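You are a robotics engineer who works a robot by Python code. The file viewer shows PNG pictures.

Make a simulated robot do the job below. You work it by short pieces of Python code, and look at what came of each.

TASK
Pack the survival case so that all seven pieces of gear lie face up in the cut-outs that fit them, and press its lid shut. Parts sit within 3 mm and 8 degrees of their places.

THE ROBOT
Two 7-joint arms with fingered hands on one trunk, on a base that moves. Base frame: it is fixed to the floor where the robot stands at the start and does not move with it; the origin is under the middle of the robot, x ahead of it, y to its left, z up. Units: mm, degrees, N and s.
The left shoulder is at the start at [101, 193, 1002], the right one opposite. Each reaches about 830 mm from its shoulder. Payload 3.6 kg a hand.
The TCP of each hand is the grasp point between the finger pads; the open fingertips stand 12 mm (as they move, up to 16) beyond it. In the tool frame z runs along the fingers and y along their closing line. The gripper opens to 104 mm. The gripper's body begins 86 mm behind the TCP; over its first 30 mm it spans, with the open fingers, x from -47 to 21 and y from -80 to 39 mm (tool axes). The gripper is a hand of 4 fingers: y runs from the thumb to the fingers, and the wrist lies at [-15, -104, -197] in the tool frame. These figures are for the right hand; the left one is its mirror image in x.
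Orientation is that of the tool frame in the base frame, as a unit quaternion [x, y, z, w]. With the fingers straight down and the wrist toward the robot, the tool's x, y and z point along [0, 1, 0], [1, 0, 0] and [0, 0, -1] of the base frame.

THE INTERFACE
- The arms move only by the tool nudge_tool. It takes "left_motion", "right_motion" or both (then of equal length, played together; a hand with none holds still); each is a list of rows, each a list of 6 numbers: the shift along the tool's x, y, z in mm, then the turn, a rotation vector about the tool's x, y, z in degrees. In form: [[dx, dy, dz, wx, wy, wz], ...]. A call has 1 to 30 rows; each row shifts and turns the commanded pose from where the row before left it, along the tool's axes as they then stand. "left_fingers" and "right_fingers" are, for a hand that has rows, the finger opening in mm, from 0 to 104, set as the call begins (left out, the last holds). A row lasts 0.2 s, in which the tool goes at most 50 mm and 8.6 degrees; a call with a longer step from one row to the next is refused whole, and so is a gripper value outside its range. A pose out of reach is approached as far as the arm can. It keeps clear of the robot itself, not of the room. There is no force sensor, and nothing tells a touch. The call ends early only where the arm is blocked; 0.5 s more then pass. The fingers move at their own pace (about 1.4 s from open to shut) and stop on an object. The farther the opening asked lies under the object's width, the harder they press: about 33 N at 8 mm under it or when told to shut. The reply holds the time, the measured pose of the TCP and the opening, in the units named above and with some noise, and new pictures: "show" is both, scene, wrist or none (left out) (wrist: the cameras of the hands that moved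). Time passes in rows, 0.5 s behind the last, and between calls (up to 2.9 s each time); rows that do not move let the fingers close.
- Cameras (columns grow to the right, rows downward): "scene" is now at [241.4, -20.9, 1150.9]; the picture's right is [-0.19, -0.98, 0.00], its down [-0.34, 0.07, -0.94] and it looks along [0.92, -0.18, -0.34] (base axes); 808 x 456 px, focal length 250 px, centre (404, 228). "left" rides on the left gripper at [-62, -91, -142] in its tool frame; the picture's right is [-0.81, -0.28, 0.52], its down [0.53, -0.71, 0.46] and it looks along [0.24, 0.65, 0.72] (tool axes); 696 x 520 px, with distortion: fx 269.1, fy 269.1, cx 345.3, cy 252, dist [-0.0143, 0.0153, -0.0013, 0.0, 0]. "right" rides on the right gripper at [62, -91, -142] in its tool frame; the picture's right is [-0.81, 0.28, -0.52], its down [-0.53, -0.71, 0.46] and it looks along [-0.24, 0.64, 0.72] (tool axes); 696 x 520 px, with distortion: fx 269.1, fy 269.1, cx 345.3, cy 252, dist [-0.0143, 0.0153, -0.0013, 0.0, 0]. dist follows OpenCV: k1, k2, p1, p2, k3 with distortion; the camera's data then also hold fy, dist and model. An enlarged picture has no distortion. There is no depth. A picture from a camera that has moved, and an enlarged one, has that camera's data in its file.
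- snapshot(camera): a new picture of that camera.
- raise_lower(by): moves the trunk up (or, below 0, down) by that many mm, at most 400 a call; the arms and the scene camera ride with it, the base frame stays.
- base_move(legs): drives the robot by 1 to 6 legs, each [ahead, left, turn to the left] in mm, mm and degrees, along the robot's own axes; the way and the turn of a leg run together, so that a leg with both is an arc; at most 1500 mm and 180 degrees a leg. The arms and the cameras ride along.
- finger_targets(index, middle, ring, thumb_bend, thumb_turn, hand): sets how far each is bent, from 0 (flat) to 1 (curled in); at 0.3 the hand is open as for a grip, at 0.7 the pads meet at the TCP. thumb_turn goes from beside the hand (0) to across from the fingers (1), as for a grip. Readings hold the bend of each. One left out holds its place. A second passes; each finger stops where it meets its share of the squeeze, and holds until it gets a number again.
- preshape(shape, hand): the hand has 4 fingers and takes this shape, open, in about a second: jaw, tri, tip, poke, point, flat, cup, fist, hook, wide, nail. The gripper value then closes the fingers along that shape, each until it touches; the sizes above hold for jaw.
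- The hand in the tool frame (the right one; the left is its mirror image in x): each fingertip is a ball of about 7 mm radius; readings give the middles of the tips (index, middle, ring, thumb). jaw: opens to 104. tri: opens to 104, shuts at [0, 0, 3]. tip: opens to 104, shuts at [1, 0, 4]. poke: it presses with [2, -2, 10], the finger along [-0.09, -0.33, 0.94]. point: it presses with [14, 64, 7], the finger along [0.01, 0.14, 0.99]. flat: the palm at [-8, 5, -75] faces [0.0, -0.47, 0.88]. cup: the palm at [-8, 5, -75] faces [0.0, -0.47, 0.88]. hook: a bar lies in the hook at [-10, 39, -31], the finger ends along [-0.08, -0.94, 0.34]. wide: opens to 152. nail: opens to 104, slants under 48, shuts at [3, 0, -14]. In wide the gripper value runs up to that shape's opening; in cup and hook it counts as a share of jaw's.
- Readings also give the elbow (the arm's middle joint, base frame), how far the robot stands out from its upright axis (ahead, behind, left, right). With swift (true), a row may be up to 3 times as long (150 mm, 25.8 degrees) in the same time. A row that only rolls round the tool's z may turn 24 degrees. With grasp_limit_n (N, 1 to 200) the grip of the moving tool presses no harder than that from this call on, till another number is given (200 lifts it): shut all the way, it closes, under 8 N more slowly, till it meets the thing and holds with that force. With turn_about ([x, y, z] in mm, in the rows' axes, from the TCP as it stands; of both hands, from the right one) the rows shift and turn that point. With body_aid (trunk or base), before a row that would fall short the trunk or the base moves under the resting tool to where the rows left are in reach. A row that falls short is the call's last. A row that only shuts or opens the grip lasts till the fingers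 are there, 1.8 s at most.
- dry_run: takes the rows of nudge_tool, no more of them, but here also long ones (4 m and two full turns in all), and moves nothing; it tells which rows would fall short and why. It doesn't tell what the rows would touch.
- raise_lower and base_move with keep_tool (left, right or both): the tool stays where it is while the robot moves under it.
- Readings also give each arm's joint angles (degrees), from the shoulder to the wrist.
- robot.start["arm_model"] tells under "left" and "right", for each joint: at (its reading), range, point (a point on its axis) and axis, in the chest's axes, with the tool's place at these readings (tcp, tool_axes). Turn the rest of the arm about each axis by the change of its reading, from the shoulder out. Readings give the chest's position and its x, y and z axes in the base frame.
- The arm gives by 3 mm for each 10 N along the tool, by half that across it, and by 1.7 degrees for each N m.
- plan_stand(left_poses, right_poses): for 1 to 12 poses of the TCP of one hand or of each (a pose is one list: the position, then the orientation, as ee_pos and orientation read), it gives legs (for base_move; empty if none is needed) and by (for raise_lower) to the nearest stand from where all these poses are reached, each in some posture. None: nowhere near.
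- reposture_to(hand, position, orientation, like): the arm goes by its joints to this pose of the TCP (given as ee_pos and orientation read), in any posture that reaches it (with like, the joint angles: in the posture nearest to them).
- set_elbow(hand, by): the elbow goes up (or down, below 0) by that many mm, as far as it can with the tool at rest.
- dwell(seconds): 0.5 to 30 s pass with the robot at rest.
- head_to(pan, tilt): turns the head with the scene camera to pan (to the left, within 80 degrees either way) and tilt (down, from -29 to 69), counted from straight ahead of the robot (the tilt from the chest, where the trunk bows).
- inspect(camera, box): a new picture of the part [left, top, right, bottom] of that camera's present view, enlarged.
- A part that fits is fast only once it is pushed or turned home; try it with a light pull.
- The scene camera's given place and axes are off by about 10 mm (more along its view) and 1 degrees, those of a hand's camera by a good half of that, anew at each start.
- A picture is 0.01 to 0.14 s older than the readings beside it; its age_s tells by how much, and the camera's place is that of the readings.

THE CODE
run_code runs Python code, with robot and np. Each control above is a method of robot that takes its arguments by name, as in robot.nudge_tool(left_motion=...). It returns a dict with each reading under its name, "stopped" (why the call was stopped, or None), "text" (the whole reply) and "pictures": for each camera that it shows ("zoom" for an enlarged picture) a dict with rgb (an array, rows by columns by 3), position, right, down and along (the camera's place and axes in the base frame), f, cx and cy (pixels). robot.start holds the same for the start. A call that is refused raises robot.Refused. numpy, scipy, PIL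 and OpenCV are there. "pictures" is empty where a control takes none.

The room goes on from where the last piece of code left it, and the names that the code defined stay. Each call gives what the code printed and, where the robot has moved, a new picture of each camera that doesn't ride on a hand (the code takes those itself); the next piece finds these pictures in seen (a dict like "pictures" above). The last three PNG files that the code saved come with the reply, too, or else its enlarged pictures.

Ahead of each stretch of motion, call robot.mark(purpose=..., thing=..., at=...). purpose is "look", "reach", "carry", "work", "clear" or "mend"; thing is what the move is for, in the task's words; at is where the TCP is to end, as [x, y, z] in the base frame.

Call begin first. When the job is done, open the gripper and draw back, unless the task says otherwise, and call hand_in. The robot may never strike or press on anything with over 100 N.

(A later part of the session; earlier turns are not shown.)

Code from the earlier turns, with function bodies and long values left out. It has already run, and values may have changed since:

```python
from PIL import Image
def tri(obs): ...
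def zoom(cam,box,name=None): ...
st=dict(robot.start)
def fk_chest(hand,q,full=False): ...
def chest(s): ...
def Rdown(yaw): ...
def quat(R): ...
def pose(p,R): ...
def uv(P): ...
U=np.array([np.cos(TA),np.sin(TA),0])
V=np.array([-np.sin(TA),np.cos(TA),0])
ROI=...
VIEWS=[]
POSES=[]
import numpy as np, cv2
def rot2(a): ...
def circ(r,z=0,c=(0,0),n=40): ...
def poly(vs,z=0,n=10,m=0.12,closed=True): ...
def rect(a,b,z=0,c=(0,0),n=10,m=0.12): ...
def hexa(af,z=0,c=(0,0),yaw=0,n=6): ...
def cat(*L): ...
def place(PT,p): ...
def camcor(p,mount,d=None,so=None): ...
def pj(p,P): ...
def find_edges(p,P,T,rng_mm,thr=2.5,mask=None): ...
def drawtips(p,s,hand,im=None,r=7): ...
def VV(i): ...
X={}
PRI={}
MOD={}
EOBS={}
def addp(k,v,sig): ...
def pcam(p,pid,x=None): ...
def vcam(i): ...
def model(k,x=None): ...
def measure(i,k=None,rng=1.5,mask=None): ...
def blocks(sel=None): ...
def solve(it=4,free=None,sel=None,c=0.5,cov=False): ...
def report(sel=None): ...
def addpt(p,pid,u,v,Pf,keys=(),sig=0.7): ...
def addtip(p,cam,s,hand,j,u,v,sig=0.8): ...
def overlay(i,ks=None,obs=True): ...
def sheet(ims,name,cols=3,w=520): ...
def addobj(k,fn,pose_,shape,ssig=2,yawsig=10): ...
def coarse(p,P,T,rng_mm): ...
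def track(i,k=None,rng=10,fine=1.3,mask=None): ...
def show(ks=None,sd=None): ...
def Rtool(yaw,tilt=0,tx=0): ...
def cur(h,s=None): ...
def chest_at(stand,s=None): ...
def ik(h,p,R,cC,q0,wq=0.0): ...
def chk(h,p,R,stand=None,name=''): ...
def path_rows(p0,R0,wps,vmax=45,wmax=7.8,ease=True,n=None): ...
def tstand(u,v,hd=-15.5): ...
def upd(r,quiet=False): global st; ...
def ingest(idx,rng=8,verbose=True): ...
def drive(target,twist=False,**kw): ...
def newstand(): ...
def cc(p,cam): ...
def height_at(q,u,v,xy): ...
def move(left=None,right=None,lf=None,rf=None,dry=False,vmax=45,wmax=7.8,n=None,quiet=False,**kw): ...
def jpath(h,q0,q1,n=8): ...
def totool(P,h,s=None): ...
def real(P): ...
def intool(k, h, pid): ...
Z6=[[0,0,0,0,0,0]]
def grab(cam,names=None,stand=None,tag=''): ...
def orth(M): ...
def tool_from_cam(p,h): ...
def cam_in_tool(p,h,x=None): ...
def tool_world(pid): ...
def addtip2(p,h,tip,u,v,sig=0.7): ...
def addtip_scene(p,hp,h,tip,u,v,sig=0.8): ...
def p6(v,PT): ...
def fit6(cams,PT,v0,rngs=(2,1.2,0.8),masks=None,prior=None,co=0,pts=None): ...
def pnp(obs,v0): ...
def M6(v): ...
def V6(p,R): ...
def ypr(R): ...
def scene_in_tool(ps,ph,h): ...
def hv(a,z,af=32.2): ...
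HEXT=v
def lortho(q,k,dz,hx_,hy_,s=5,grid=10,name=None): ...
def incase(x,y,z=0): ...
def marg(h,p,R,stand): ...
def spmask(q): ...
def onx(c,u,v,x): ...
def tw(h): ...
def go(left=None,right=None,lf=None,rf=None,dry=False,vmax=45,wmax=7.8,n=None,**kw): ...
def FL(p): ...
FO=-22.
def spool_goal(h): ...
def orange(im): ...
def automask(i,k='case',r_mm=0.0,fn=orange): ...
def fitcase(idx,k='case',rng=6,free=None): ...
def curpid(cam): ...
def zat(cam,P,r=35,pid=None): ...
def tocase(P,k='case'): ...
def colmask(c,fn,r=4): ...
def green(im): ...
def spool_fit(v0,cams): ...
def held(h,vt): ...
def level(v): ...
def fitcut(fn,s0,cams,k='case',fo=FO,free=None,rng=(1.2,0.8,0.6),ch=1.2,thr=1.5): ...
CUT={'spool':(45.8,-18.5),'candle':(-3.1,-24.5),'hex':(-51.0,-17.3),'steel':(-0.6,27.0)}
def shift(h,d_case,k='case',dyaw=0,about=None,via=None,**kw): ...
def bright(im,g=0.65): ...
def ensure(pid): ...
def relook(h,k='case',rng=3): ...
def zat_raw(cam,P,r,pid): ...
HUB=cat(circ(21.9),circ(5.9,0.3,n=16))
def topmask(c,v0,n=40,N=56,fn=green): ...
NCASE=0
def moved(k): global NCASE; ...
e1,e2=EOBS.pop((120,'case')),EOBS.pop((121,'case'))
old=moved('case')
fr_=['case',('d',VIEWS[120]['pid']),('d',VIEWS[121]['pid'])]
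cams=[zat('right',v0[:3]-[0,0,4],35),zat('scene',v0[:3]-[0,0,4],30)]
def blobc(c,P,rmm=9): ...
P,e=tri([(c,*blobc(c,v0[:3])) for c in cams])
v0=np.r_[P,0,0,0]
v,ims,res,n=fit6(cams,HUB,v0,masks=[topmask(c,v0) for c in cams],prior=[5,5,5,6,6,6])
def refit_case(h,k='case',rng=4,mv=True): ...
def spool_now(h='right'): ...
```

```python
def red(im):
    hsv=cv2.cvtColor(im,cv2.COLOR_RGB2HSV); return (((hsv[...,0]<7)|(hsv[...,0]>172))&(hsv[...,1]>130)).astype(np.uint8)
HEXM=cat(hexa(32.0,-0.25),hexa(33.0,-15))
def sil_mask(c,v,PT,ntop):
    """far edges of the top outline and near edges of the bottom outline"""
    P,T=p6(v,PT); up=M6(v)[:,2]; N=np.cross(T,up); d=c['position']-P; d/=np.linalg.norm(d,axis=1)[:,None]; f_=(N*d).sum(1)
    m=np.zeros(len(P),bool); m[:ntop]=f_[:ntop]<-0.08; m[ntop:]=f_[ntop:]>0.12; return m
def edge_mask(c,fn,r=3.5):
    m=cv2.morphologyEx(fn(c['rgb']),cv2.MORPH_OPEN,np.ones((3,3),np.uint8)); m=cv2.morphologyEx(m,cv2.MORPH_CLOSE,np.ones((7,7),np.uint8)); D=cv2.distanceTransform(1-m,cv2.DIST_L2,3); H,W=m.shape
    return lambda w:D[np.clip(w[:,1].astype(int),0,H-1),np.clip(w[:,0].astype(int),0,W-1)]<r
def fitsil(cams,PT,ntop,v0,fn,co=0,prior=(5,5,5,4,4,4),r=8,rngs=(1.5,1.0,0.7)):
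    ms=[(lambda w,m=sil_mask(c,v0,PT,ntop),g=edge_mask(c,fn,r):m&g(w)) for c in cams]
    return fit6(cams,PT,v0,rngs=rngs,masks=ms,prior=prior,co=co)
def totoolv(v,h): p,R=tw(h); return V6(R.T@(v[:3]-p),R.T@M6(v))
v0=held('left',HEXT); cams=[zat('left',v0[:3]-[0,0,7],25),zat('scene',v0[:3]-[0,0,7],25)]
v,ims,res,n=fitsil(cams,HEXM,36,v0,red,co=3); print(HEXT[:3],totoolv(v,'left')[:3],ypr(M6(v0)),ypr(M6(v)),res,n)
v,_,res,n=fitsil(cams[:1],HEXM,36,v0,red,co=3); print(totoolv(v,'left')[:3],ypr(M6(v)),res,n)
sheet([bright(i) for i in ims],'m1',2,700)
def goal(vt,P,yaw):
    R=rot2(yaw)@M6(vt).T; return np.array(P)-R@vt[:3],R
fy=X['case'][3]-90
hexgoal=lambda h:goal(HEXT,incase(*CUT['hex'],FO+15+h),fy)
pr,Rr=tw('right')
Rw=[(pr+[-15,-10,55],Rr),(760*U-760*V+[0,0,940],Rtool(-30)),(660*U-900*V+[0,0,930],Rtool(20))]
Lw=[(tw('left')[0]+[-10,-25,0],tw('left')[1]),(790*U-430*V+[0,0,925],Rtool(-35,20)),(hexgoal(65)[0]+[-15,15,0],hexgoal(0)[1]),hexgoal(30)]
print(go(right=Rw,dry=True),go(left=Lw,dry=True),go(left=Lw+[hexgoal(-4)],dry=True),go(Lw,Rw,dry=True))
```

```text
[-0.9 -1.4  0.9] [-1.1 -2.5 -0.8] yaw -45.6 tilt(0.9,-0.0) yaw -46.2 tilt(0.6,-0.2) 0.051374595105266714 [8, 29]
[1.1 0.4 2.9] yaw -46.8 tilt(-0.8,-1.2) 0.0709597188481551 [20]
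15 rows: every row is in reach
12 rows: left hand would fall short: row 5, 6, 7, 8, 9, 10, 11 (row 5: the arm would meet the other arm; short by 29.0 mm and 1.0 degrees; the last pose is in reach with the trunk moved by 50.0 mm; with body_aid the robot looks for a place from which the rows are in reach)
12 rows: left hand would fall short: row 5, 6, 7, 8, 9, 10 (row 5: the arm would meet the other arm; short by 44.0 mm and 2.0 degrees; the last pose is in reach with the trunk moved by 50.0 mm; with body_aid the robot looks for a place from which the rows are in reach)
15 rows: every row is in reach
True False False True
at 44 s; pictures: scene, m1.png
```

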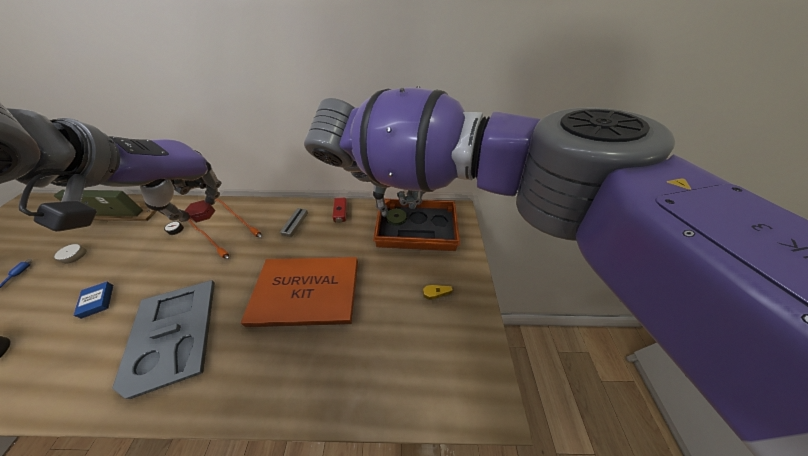

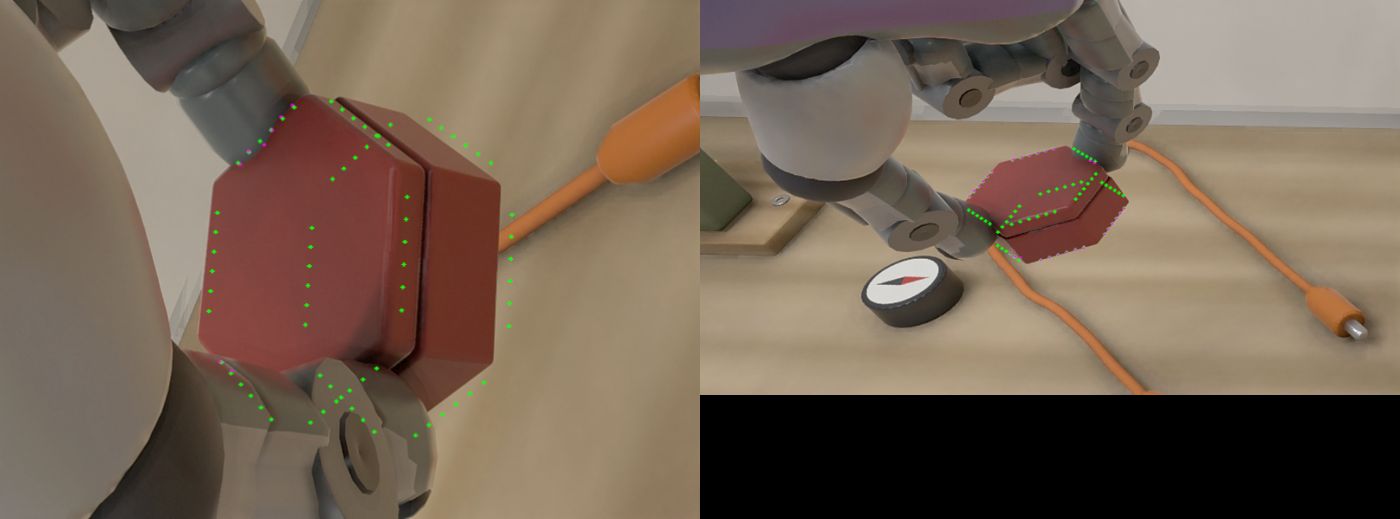

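```python
robot.mark(purpose='carry',thing='hex tin',at=FL(hexgoal(-3)[0]))
r=go(Lw,Rw)
ids=refit_case('left',mv=False)
v0=held('left',HEXT); print('by hand',tocase(v0[:3]),ypr(M6(v0)))
cams=[zat('left',v0[:3]-[0,0,12],35),zat('scene',v0[:3]-[0,0,7],25)]
sheet([bright(overlay(i)) for i in ids]+[bright(c['rgb']) for c in cams],'m1',2,700)
```

```text
left at [ 663.3 -827.9  858.6] err [ 0.5 -0.9  0.1] [-0.03, -0.01, 0.01] open 24.9 tips [[0.5, 17.9, 4.4], [8.6, -2.8, -58.1], [25.7, -4.5, -65.2], [-0.2, -23.3, 2.7]] 
   q [109.7, -4.4, -87.3, 71.6, 35.8, -95.0, 64.6] el [521.7, -558.5, 1055.8]
right at [  397.4 -1044.6   931.3] err [ 1.9 -0.9  1.3] [0.4, -0.13, 0.16] open 46.1 tips [[8.9, 28.4, 3.4], [-8.7, 30.2, 3.9], [-24.7, -6.4, -55.0], [1.1, -31.1, 3.5]] 
   q [139.1, 104.8, -101.7, 123.8, 100.5, -61.1, -18.1] el [16.5, -1090.1, 1096.9]
124:case 77 0.16; 125:case 65 0.18;
[[0.66, 0.33, -0.17, -0.05, 0.12, -0.03], [-0.36, -0.06, -0.02, 0.03, -0.18, -0.0]] 
by hand [-52.1 -17.3  22.3] yaw -18.3 tilt(0.1,0.1)
at 47 s; pictures: scene, m1.png
```

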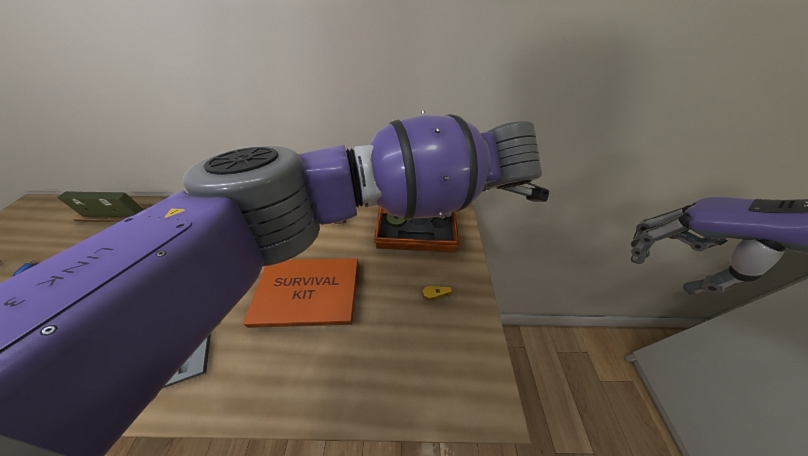

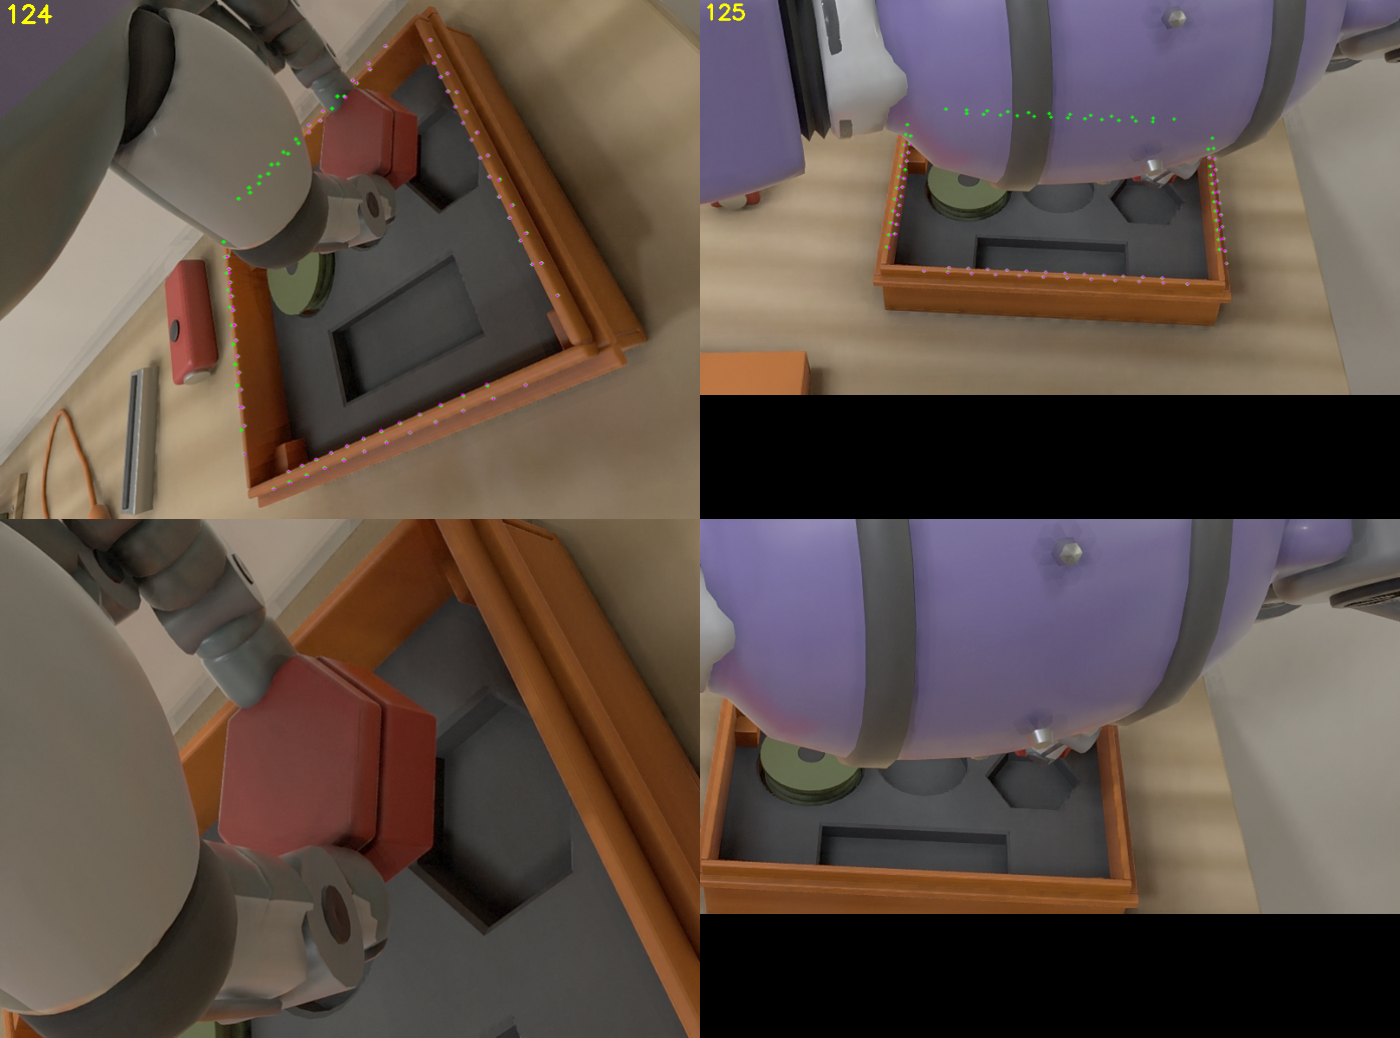

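```python
pid=curpid('right'); zr=zat('right',v0[:3]-[0,0,12],45)
sheet([POSES[pid]['full']['rgb'],bright(zr['rgb'])],'m1',2,696)
```

```text
at 47 s; pictures: m1.png
```

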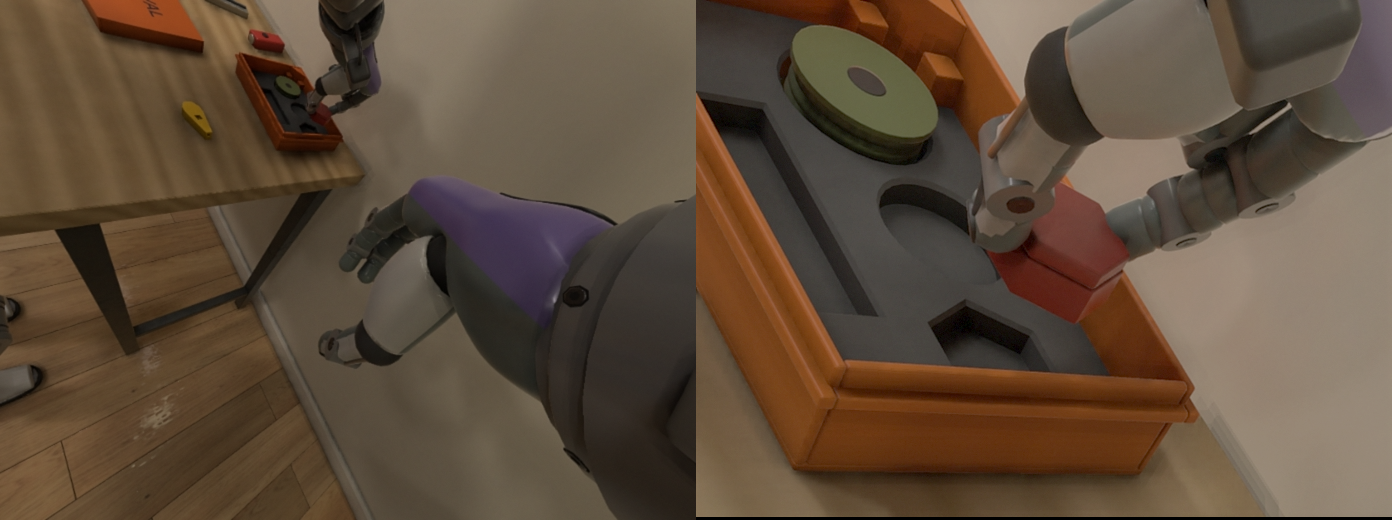

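```python
ids=refit_case(['left','right'],mv=False)
cams=[zat('left',v0[:3]-[0,0,7],25),zat('right',v0[:3]-[0,0,7],25)]
for aft,afb in [(31.6,32.6),(31.6,31.6),(32.2,32.2),(31,32)]:
    HEXM=cat(hexa(aft,-0.25),hexa(afb,-15))
    v,ims,res,n=fitsil(cams,HEXM,36,v0,red,co=3,r=12); print(aft,afb,tocase(v[:3]),totoolv(v,'left')[:3],ypr(M6(v)),round(res,3),n)
sheet([bright(i) for i in ims],'m1',2,700)
```

```text
126:case 78 0.15; 127:case 82 0.10; 128:case 66 0.75;
[[0.69, 0.38, -0.15, -0.05, 0.13, -0.01], [-0.19, -0.17, -0.1, 0.06, -0.03, -0.06], [-0.18, -0.05, 0.07, 0.02, -0.1, -0.0]] 
31.6 32.6 [-50.1 -18.6  21.5] [ 0.6 -0.1  2.3] yaw -18.4 tilt(-1.1,-1.2) 0.051 [30, 25]
31.6 31.6 [-50.1 -18.   21.5] [ 0.6 -0.6  2.4] yaw -18.0 tilt(-1.7,-2.2) 0.137 [26, 28]
32.2 32.2 [-50.4 -18.4  21.6] [ 0.3 -0.3  2.2] yaw -18.2 tilt(-0.9,-1.0) 0.109 [30, 25]
31 32 [-50.7 -18.1  21.9] [ 0.2 -0.6  1.8] yaw -19.1 tilt(-2.5,-0.7) 0.137 [30, 27]
at 47 s; pictures: m1.png
```

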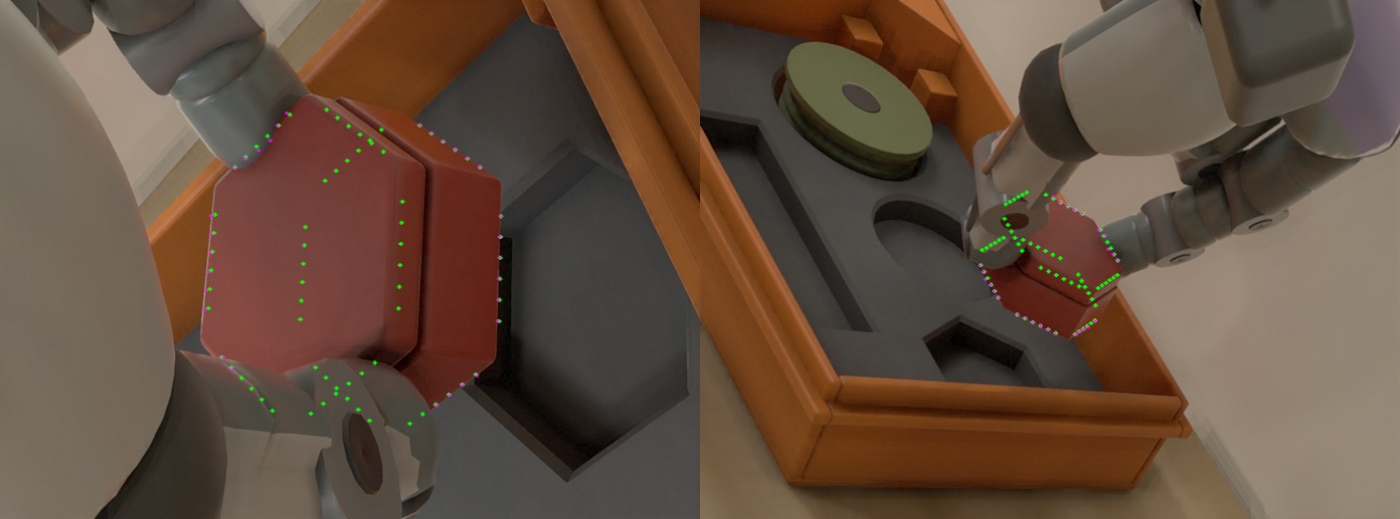

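```python
EOBS.pop((128,'case')); EOBS.pop((125,'case'))
HEXM=cat(hexa(31.6,-0.25),hexa(32.6,-15))
v,ims,res,n=fitsil(cams,HEXM,36,v0,red,co=3,r=12); HEXT=totoolv(v,'left'); HEXT[:3]=[0.1,-0.7,1.7]
now=tocase(held('left',HEXT)[:3]); want=np.array([*CUT['hex'],FO+15+1.5]); print(now,want)
r=shift('left',want-now,via=-5,vmax=10)
def refit_cams(cams_,k='case',rng=3,mv=False):
    old=moved(k) if mv else None; ids=[]
    for cam in cams_:
        pid=curpid(cam); z=zat_raw(cam,X[k][:3]-[0,0,8],ROI[k][1]*.8,pid); VIEWS.append(dict(pid=pid,obj=k,p=z)); ids.append(len(VIEWS)-1)
    for i in ids: automask(i,k,3); track(i,k,rng=rng)
    fr_=[('d',VIEWS[i]['pid']) for i in ids]+([k] if mv else []); solve(4,c=1.5,free=fr_)
    for rg in (1.0,0.8):
        for i in ids: automask(i,k,0.5); measure(i,k,rng=rg)
        solve(3,free=fr_)
    report(lambda i,kk:i in ids); print([np.round(X[f_],2).tolist() for f_ in fr_],'' if not mv else 'moved %s'%np.round(X[k]-X[old],2)); return ids
refit_cams(['left','right'])
v0=held('left',HEXT); print('by hand',tocase(v0[:3]))
cams=[zat('left',v0[:3]-[0,0,9],28),zat('right',v0[:3]-[0,0,7],25)]
v,ims,res,n=fitsil(cams,HEXM,36,v0,red,co=0,r=12); print(tocase(v[:3]),totoolv(v,'left')[:3],ypr(M6(v)),round(res,3),n)
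sheet([bright(c['rgb']) for c in cams],'m1',2,700)
```

```text
[-50.8 -18.   21.9] [-51.  -17.3  -5.5]
left at [ 662.2 -828.2  831. ] err [ 0.4 -0.2  0.7] [0.04, -0.09, -0.08] open 24.9 tips [[0.5, 17.9, 4.4], [8.6, -2.8, -58.1], [25.7, -4.5, -65.2], [-0.2, -23.3, 2.7]] 
   q [107.0, -4.4, -88.7, 70.7, 33.6, -93.1, 65.8] el [517.0, -560.1, 1037.4]
129:case 75 0.23; 130:case 81 0.08;
[[0.08, 1.18, -0.35, -0.17, 0.07, -0.07], [0.05, -0.3, -0.02, 0.06, 0.02, -0.01]] 
by hand [-50.4 -16.1  -5.2]
[-50.1 -16.6  -5.5] [ 0.3 -0.2  2.1] yaw -17.5 tilt(-2.6,-2.7) 0.149 [26, 20]
at 49 s; pictures: scene, m1.png
```

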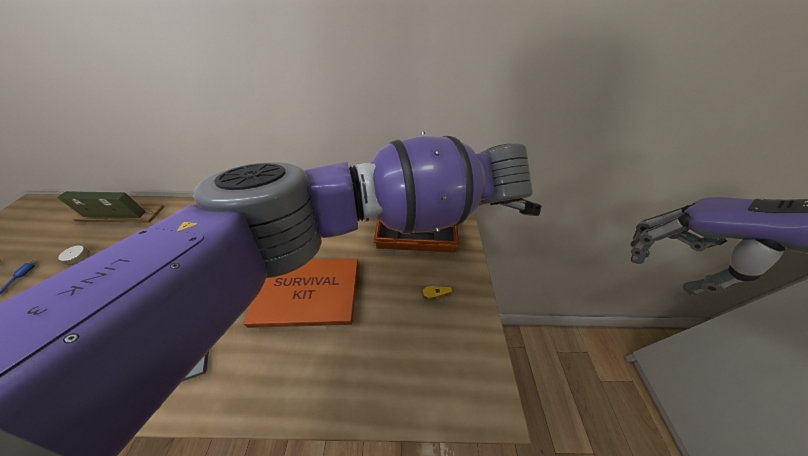

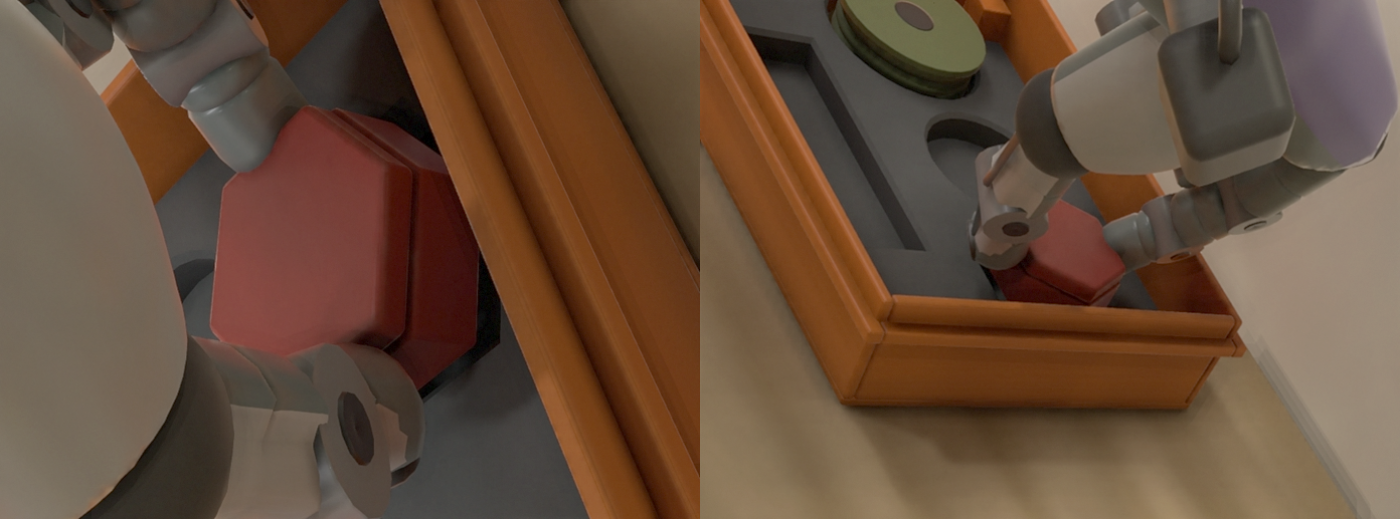

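```python
def drawloc(im,P2,hx_,hy_,s,col):
    w=np.c_[(hx_-P2[:,0])*s,(P2[:,1]+hy_)*s]; cv2.polylines(im,[(w*16).astype(np.int32)],True,col,1,cv2.LINE_AA,4)
def hexv(af): a=np.radians(60*np.arange(6)); return np.c_[np.cos(a),np.sin(a)]*af/np.sqrt(3)
c=zat('left',incase(*CUT['hex'],FO),40)
im=lortho(c,np.r_[incase(*CUT['hex']),X['case'][3]],FO,30,30,s=14,grid=5); drawloc(im,hexv(36.8),30,30,14,(255,255,0))
im2=lortho(zat('left',incase(-10,10,FO),60),'case',FO,70,50,s=6,grid=10); drawloc(im2,np.array([[1,1],[-1,1],[-1,-1],[1,-1.]])*[39.8,13.3]+CUT['steel'],70,50,6,(255,255,0))
Image.fromarray(im).save('m1.png'); Image.fromarray(im2).save('m2.png'); print(tocase(c['position'])-[*CUT['hex'],FO])
Image.fromarray(bright(overlay(129))).save('m3.png')
```

```text
[-107.1   83.6  125.6]
at 49 s; pictures: m1.png, m2.png, m3.png
```

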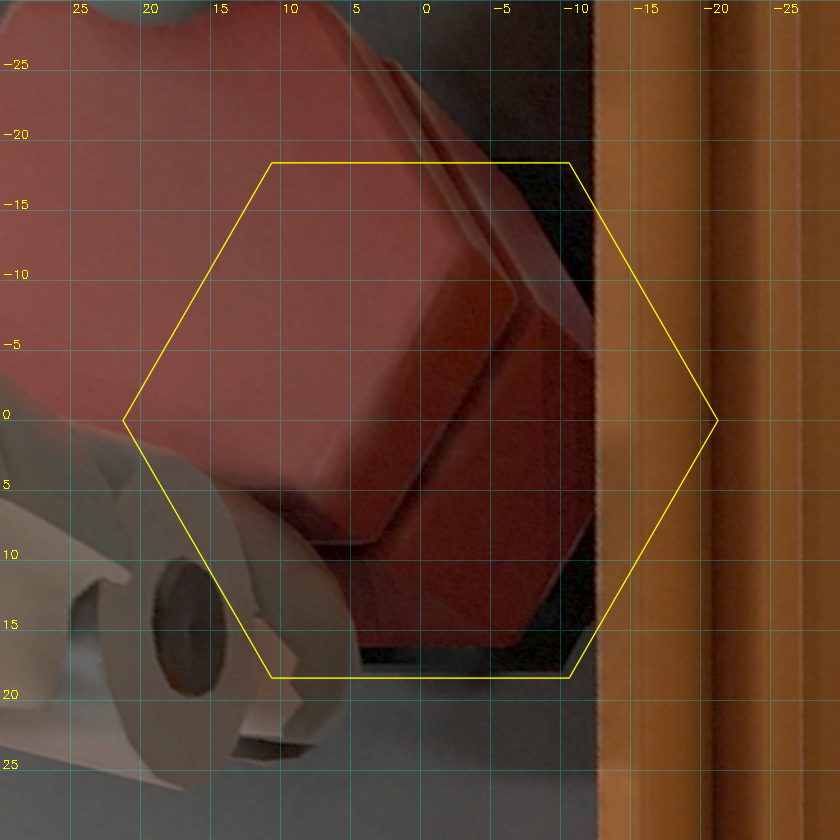

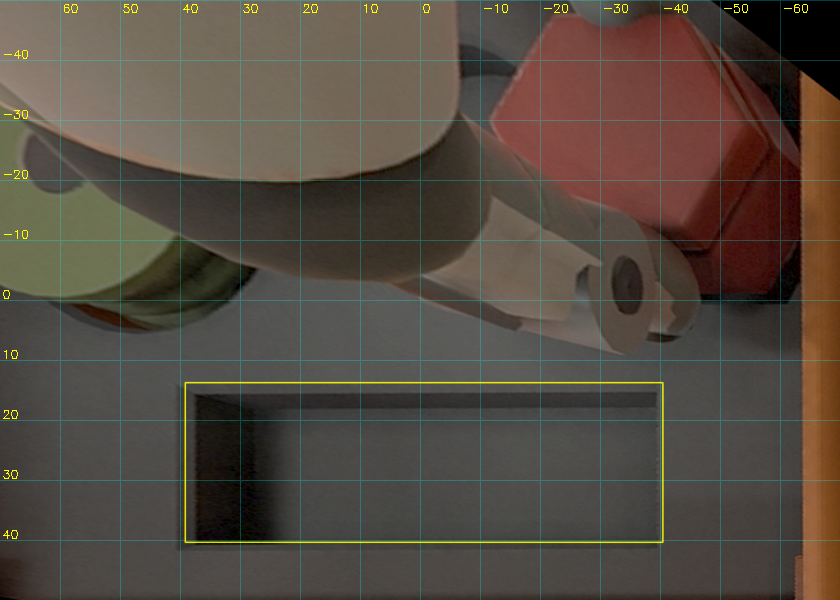

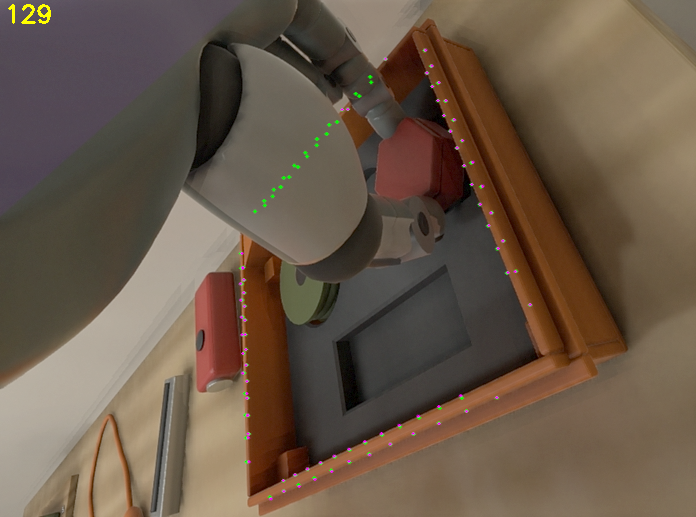

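```python
r=shift('left',[-0.7,-0.9,-6.5],via=-1.0,vmax=4,n=3)
refit_cams(['left','right'])
v0=held('left',HEXT); print('by hand',tocase(v0[:3]))
cams=[zat('left',v0[:3]-[0,0,9],28),zat('right',v0[:3]-[0,0,7],25)]
sheet([bright(c['rgb']) for c in cams],'m1',2,700)
```

```text
left at [ 661.7 -828.3  825.5] err [ 0.2 -0.3  1.4] [-0.04, -0.02, -0.16] open 25.1 tips [[0.5, 17.9, 4.4], [8.6, -2.8, -58.1], [25.7, -4.5, -65.2], [-0.2, -23.3, 2.7]] 
   q [106.4, -4.7, -89.0, 70.0, 33.1, -92.4, 65.8] el [516.7, -563.0, 1038.2]
131:case 74 0.27; 132:case 82 0.08;
[[-0.07, 0.53, 0.14, -0.04, 0.05, -0.04], [0.05, -0.28, -0.02, 0.07, 0.02, -0.01]] 
by hand [-50.9 -16.9 -10.6]
at 50 s; pictures: scene, m1.png
```

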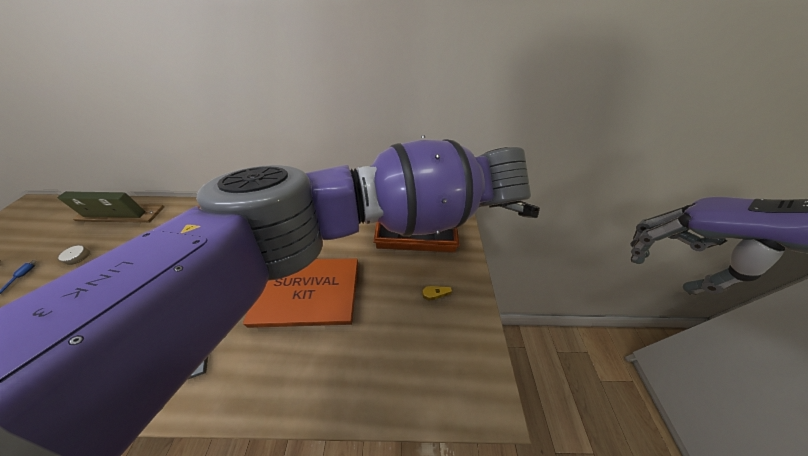

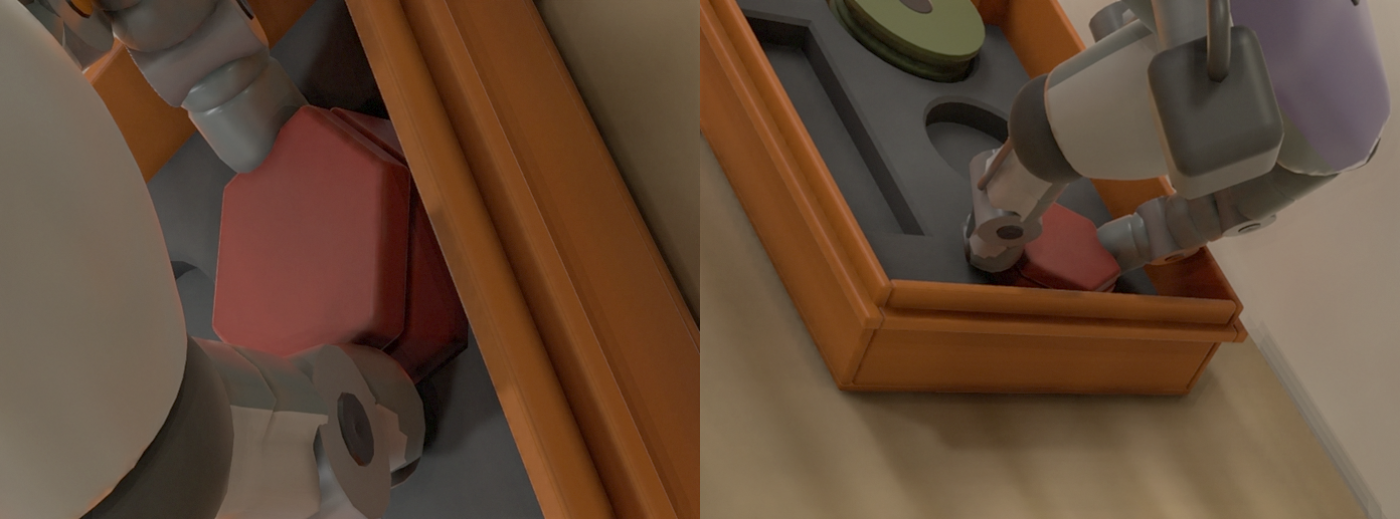

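```python
robot.mark(purpose='clear',thing='hex tin',at=FL(cur('left')[0]+[0,0,60]))
r=upd(robot.nudge_tool(left_motion=Z6,left_fingers=36),True); print(st['left_opening'],st['left_fingertips'])
refit_cams(['left','right'],mv=True)
v0=np.r_[incase(*CUT['hex'],FO+7),0,0,X['case'][3]-90]
cams=[zat('left',v0[:3],28),zat('right',v0[:3],25)]
v,ims,res,n=fitsil(cams,hexa(31.6,-0.25),36,v0,red,co=4,r=25); print(tocase(v[:3]),ypr(M6(v)),round(res,3),n)
sheet([bright(i) for i in ims],'m1',2,700)
i1=lortho(vcam(81),np.array([745,-512,812,62]),0,30,55,s=6); i2=lortho(vcam(110),np.array([745,-512,812,62]),0,30,55,s=6); i3=lortho(vcam(73),np.array([745,-512,812,62]),0,30,55,s=6); i4=lortho(vcam(107),np.array([752,-620,817,80]),0,30,55,s=6)
Image.fromarray(np.hstack([i1,i2,i3,i4])).save('m2.png')
```

```text
38.2 [[-0.4, 25.7, 3.6], [7.9, -3.1, -57.1], [26.2, -6.0, -62.9], [1.2, -29.8, 3.1]]
133:case 55 0.20; 134:case 79 0.13;
[[0.23, -0.03, 0.15, 0.01, 0.07, -0.06], [-0.05, -0.09, -0.07, 0.04, 0.01, 0.0], [662.85, -775.76, 834.26, 72.48]] moved [ 1.9 -2.5  0.   0.9]
[-47.3 -20.  -16.3] yaw -17.1 tilt(-0.0,0.4) 0.106 [18, 17]
at 51 s; pictures: scene, m1.png, m2.png
```

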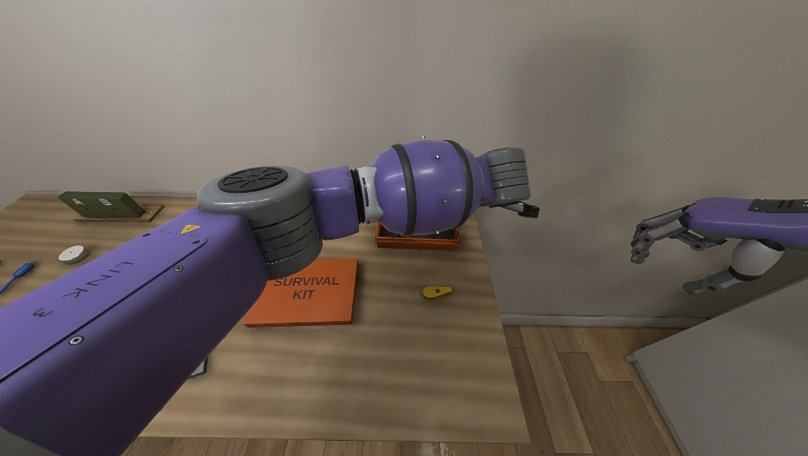

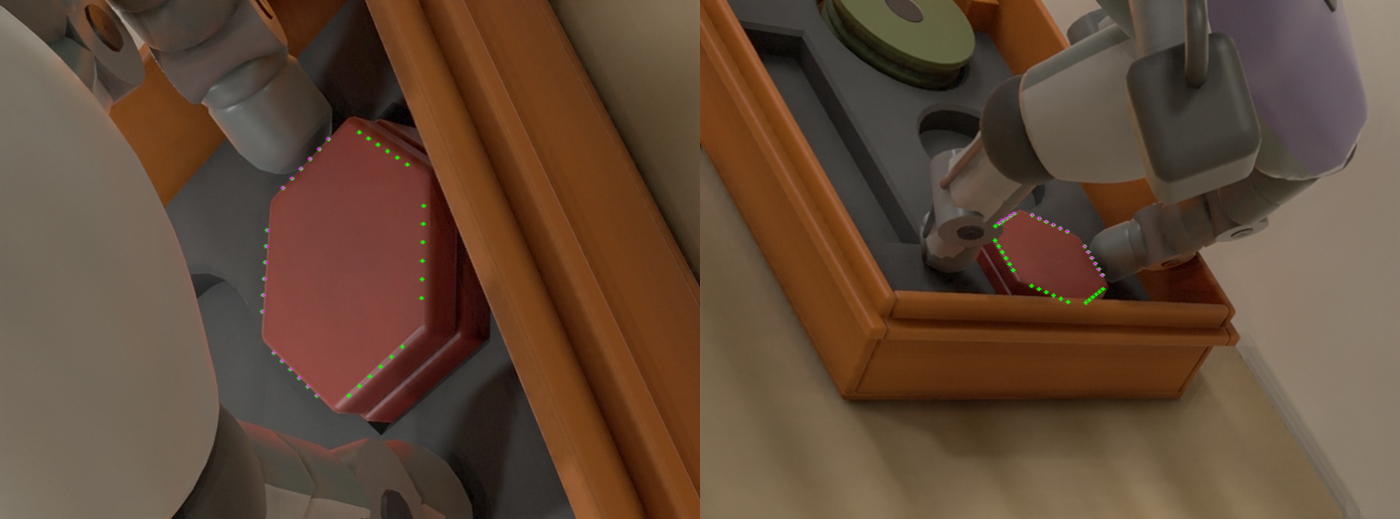

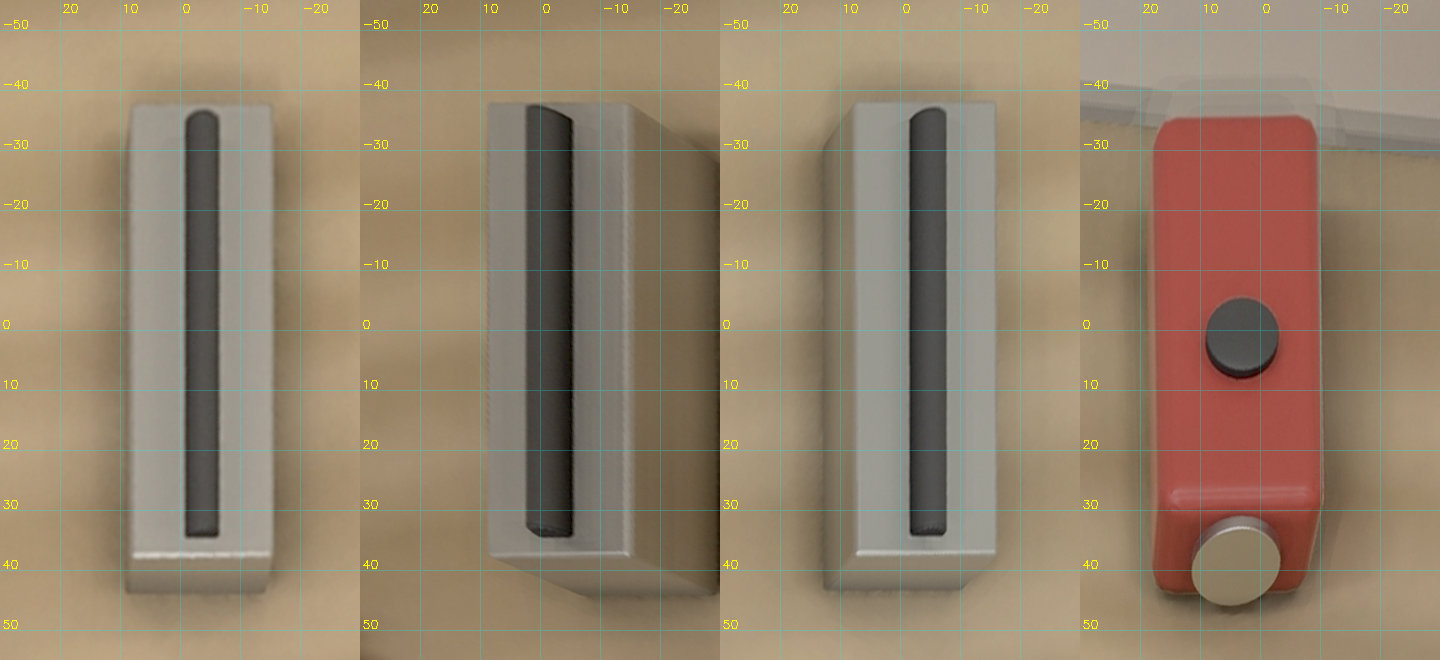

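```python
c0=np.array([745,-512,812.7])+rot2(62)@[-3.6,-0.2,0]
addobj('steel',lambda s:rect(s[0],s[1],n=10),[*c0,-28.0],[75.6,23.6],ssig=5)
for i in (81,110,73,62,8): measure(i,'steel',rng=0.9)
for it in range(2):
    solve(3,free=['steel','sh_steel'])
    for i in (81,110,73,62,8): measure(i,'steel',rng=0.8)
sd=solve(3,cov=True); show(['steel'],sd); report(lambda i,k:k=='steel')
pl_,Rl_=tw('left')
robot.mark(purpose='clear',thing='hex tin',at=FL(pl_+[0,0,35]))
r=go(left=[(pl_+[-1.5,0.5,12],Rl_),(pl_+[-3,1,35],Rl_)],vmax=18)
Rst=Rtool(X['steel'][3]); gst=X['steel'][:3]-[0,0,2.3]-Rst@[0.3,0,3.2]
Lw=[(tw('left')[0]+[5,60,30],Rtool(-20,14)),(gst+[-5,-30,70],Rst),(gst+[0,0,45],Rst)]
if go(left=Lw+[(gst,Rst)],dry=True):
    robot.mark(purpose='reach',thing='fire steel',at=FL(gst))
    r=go(left=Lw,lf=92)
    ids=refit_cams(['scene','right'],mv=True)
    Image.fromarray(lortho(zat('scene',incase(0,0,FO),60),'case',-14.5,90,62)).save('m2.png')
    n0=len(VIEWS); ROI['steel']=(X['steel'][:3],48); grab('left',['steel']); grab('scene',['steel']); sheet([overlay(i) for i in range(n0,len(VIEWS))],'m1',2,700)
```

```text
steel [743.44, -515.3, 812.29, -27.76] [75.6, 23.6] +-[0.74, 0.68, 0.5, 0.3]
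81:steel 40 0.08; 110:steel 40 0.11; 73:steel 40 0.16; 62:steel 39 0.06; 8:steel 39 0.20;
left at [ 659.2 -825.7  857.5] err [ 0.9  1.8 -2.5] [0.07, -0.04, 0.06] open 37.0 tips [[-0.4, 25.7, 3.6], [8.7, -3.2, -47.3], [25.0, -7.1, -55.6], [0.0, -25.4, 2.7]] 
   q [109.6, -3.6, -87.5, 73.4, 35.8, -95.8, 65.5] el [525.1, -560.7, 1053.9]
10 rows: every row is in reach
left at [ 743.4 -514.3  861.1] err [0.1 1.2 2.9] [-0.06, -0.01, -0.32] open 95.1 tips [[0.2, 51.7, 3.7], [8.7, -3.2, -47.3], [25.0, -7.1, -55.6], [-0.1, -54.0, 3.5]] 
   q [99.4, 59.9, -71.8, 102.8, 59.7, -59.2, 33.4] el [476.3, -230.3, 1060.5]
135:case 96 0.08; 136:case 94 0.08;
[[0.0, -0.01, -0.03, 0.01, 0.0, 0.0], [0.1, -0.1, -0.05, 0.03, 0.03, 0.01], [662.02, -775.66, 834.24, 72.03]] moved [-1.   0.3 -0.  -0.5]
at 55 s; pictures: scene, m2.png, m1.png
```

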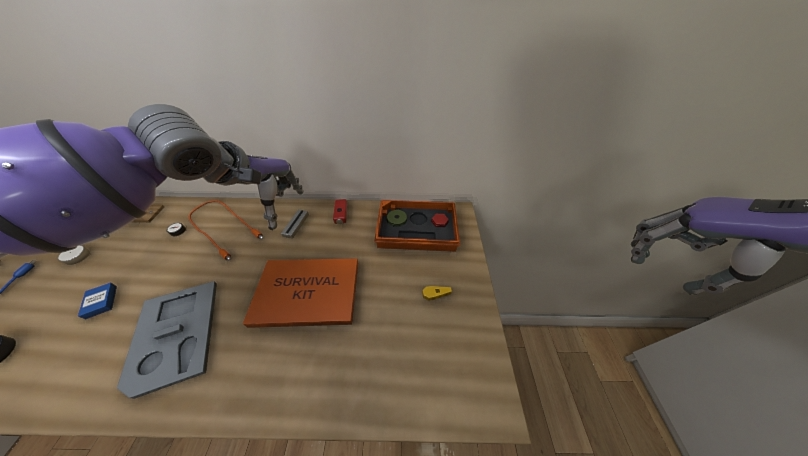

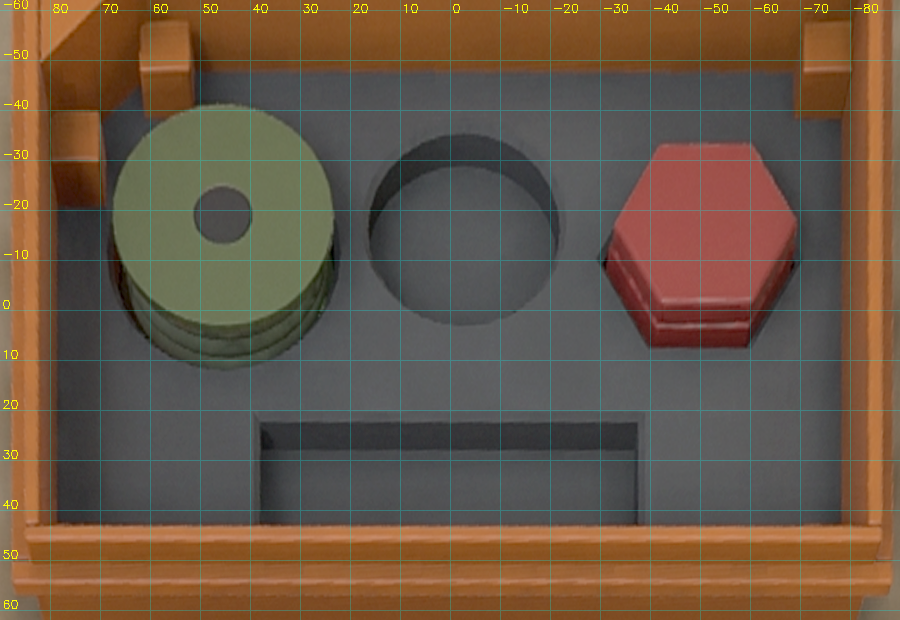

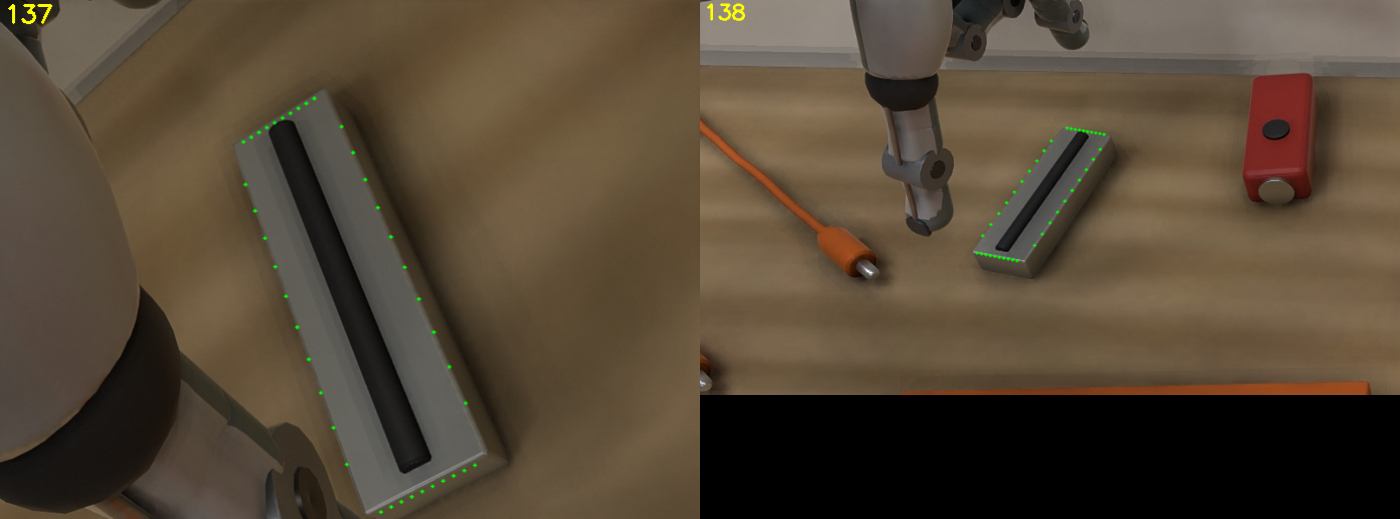

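```python
def reg(cam,k,r=None,rng=3,mask=None,fine=0.8):
    """register this camera's present pose on the thing k"""
    pid=curpid(cam); z=zat_raw(cam,X[k][:3],r or ROI[k][1],pid); VIEWS.append(dict(pid=pid,obj=k,p=z)); i=len(VIEWS)-1
    if mask is not None: VIEWS[i]['mask']={k:mask(vcam(i),pj(vcam(i),model(k)[0]))}
    track(i,k,rng=rng); solve(4,c=1.0,free=[('d',pid)]); measure(i,k,rng=fine); solve(3,free=[('d',pid)]); report(lambda j,kk:j==i); print(np.round(X[('d',pid)],2).tolist()); return i
sd=ingest([137,138],rng=3); show(['steel','m_left'],sd); report(lambda i,k:i>136)
Rst=Rtool(X['steel'][3]); gst=X['steel'][:3]-[0,0,2.3]-Rst@[0.2,-0.5,3.4]
r=go(left=[(gst+[0,0,20],Rst),(gst,Rst)],vmax=18)
i=reg('left','steel',50)
p,R=tw('left'); print('steel in tool',R.T@(X['steel'][:3]-p))
zs_=zat('scene',X['steel'][:3],45)
def tipsim(c,h,im=None):
    p,R=tw(h); s={h+'_ee_pos':p,h+'_orientation':quat(R),h+'_fingertips':st[h+'_fingertips']}; return drawtips(c,s,h,im,6.3)
sheet([tipsim(vcam(i),'left',overlay(i)),tipsim(zs_,'left')],'m1',2,700)
```

```text
137 steel ([-0.2, -0.7], (6.5), 39); 138 steel ([0.4, 0.4], (5.1), 40)
steel [743.5, -515.34, 812.25, -27.74] [75.6, 23.6] +-[0.73, 0.67, 0.47, 0.25]
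m_left [-0.84, -2.94, 7.59, 0.82, -0.27, 0.09]  +-[0.38, 0.38, 0.47, 0.09, 0.09, 0.08]
137:steel 40 0.08; 138:steel 40 0.10;
left at [ 744.5 -518.3  815.6] err [ 0.6 -2.6  2.3] [0.11, -0.01, 0.29] open 95.1 tips [[0.2, 51.7, 3.7], [8.7, -3.2, -47.3], [25.0, -7.1, -55.6], [-0.1, -54.0, 3.5]] 
   q [96.1, 58.2, -75.3, 100.2, 54.8, -53.6, 36.2] el [475.8, -237.3, 1040.2]
139:steel 32 0.14;
[0.13, 1.13, 0.35, -0.18, 0.06, -0.0]
steel in tool [ 1.5 -1.1  2.3]
at 56 s; pictures: scene, m1.png
```

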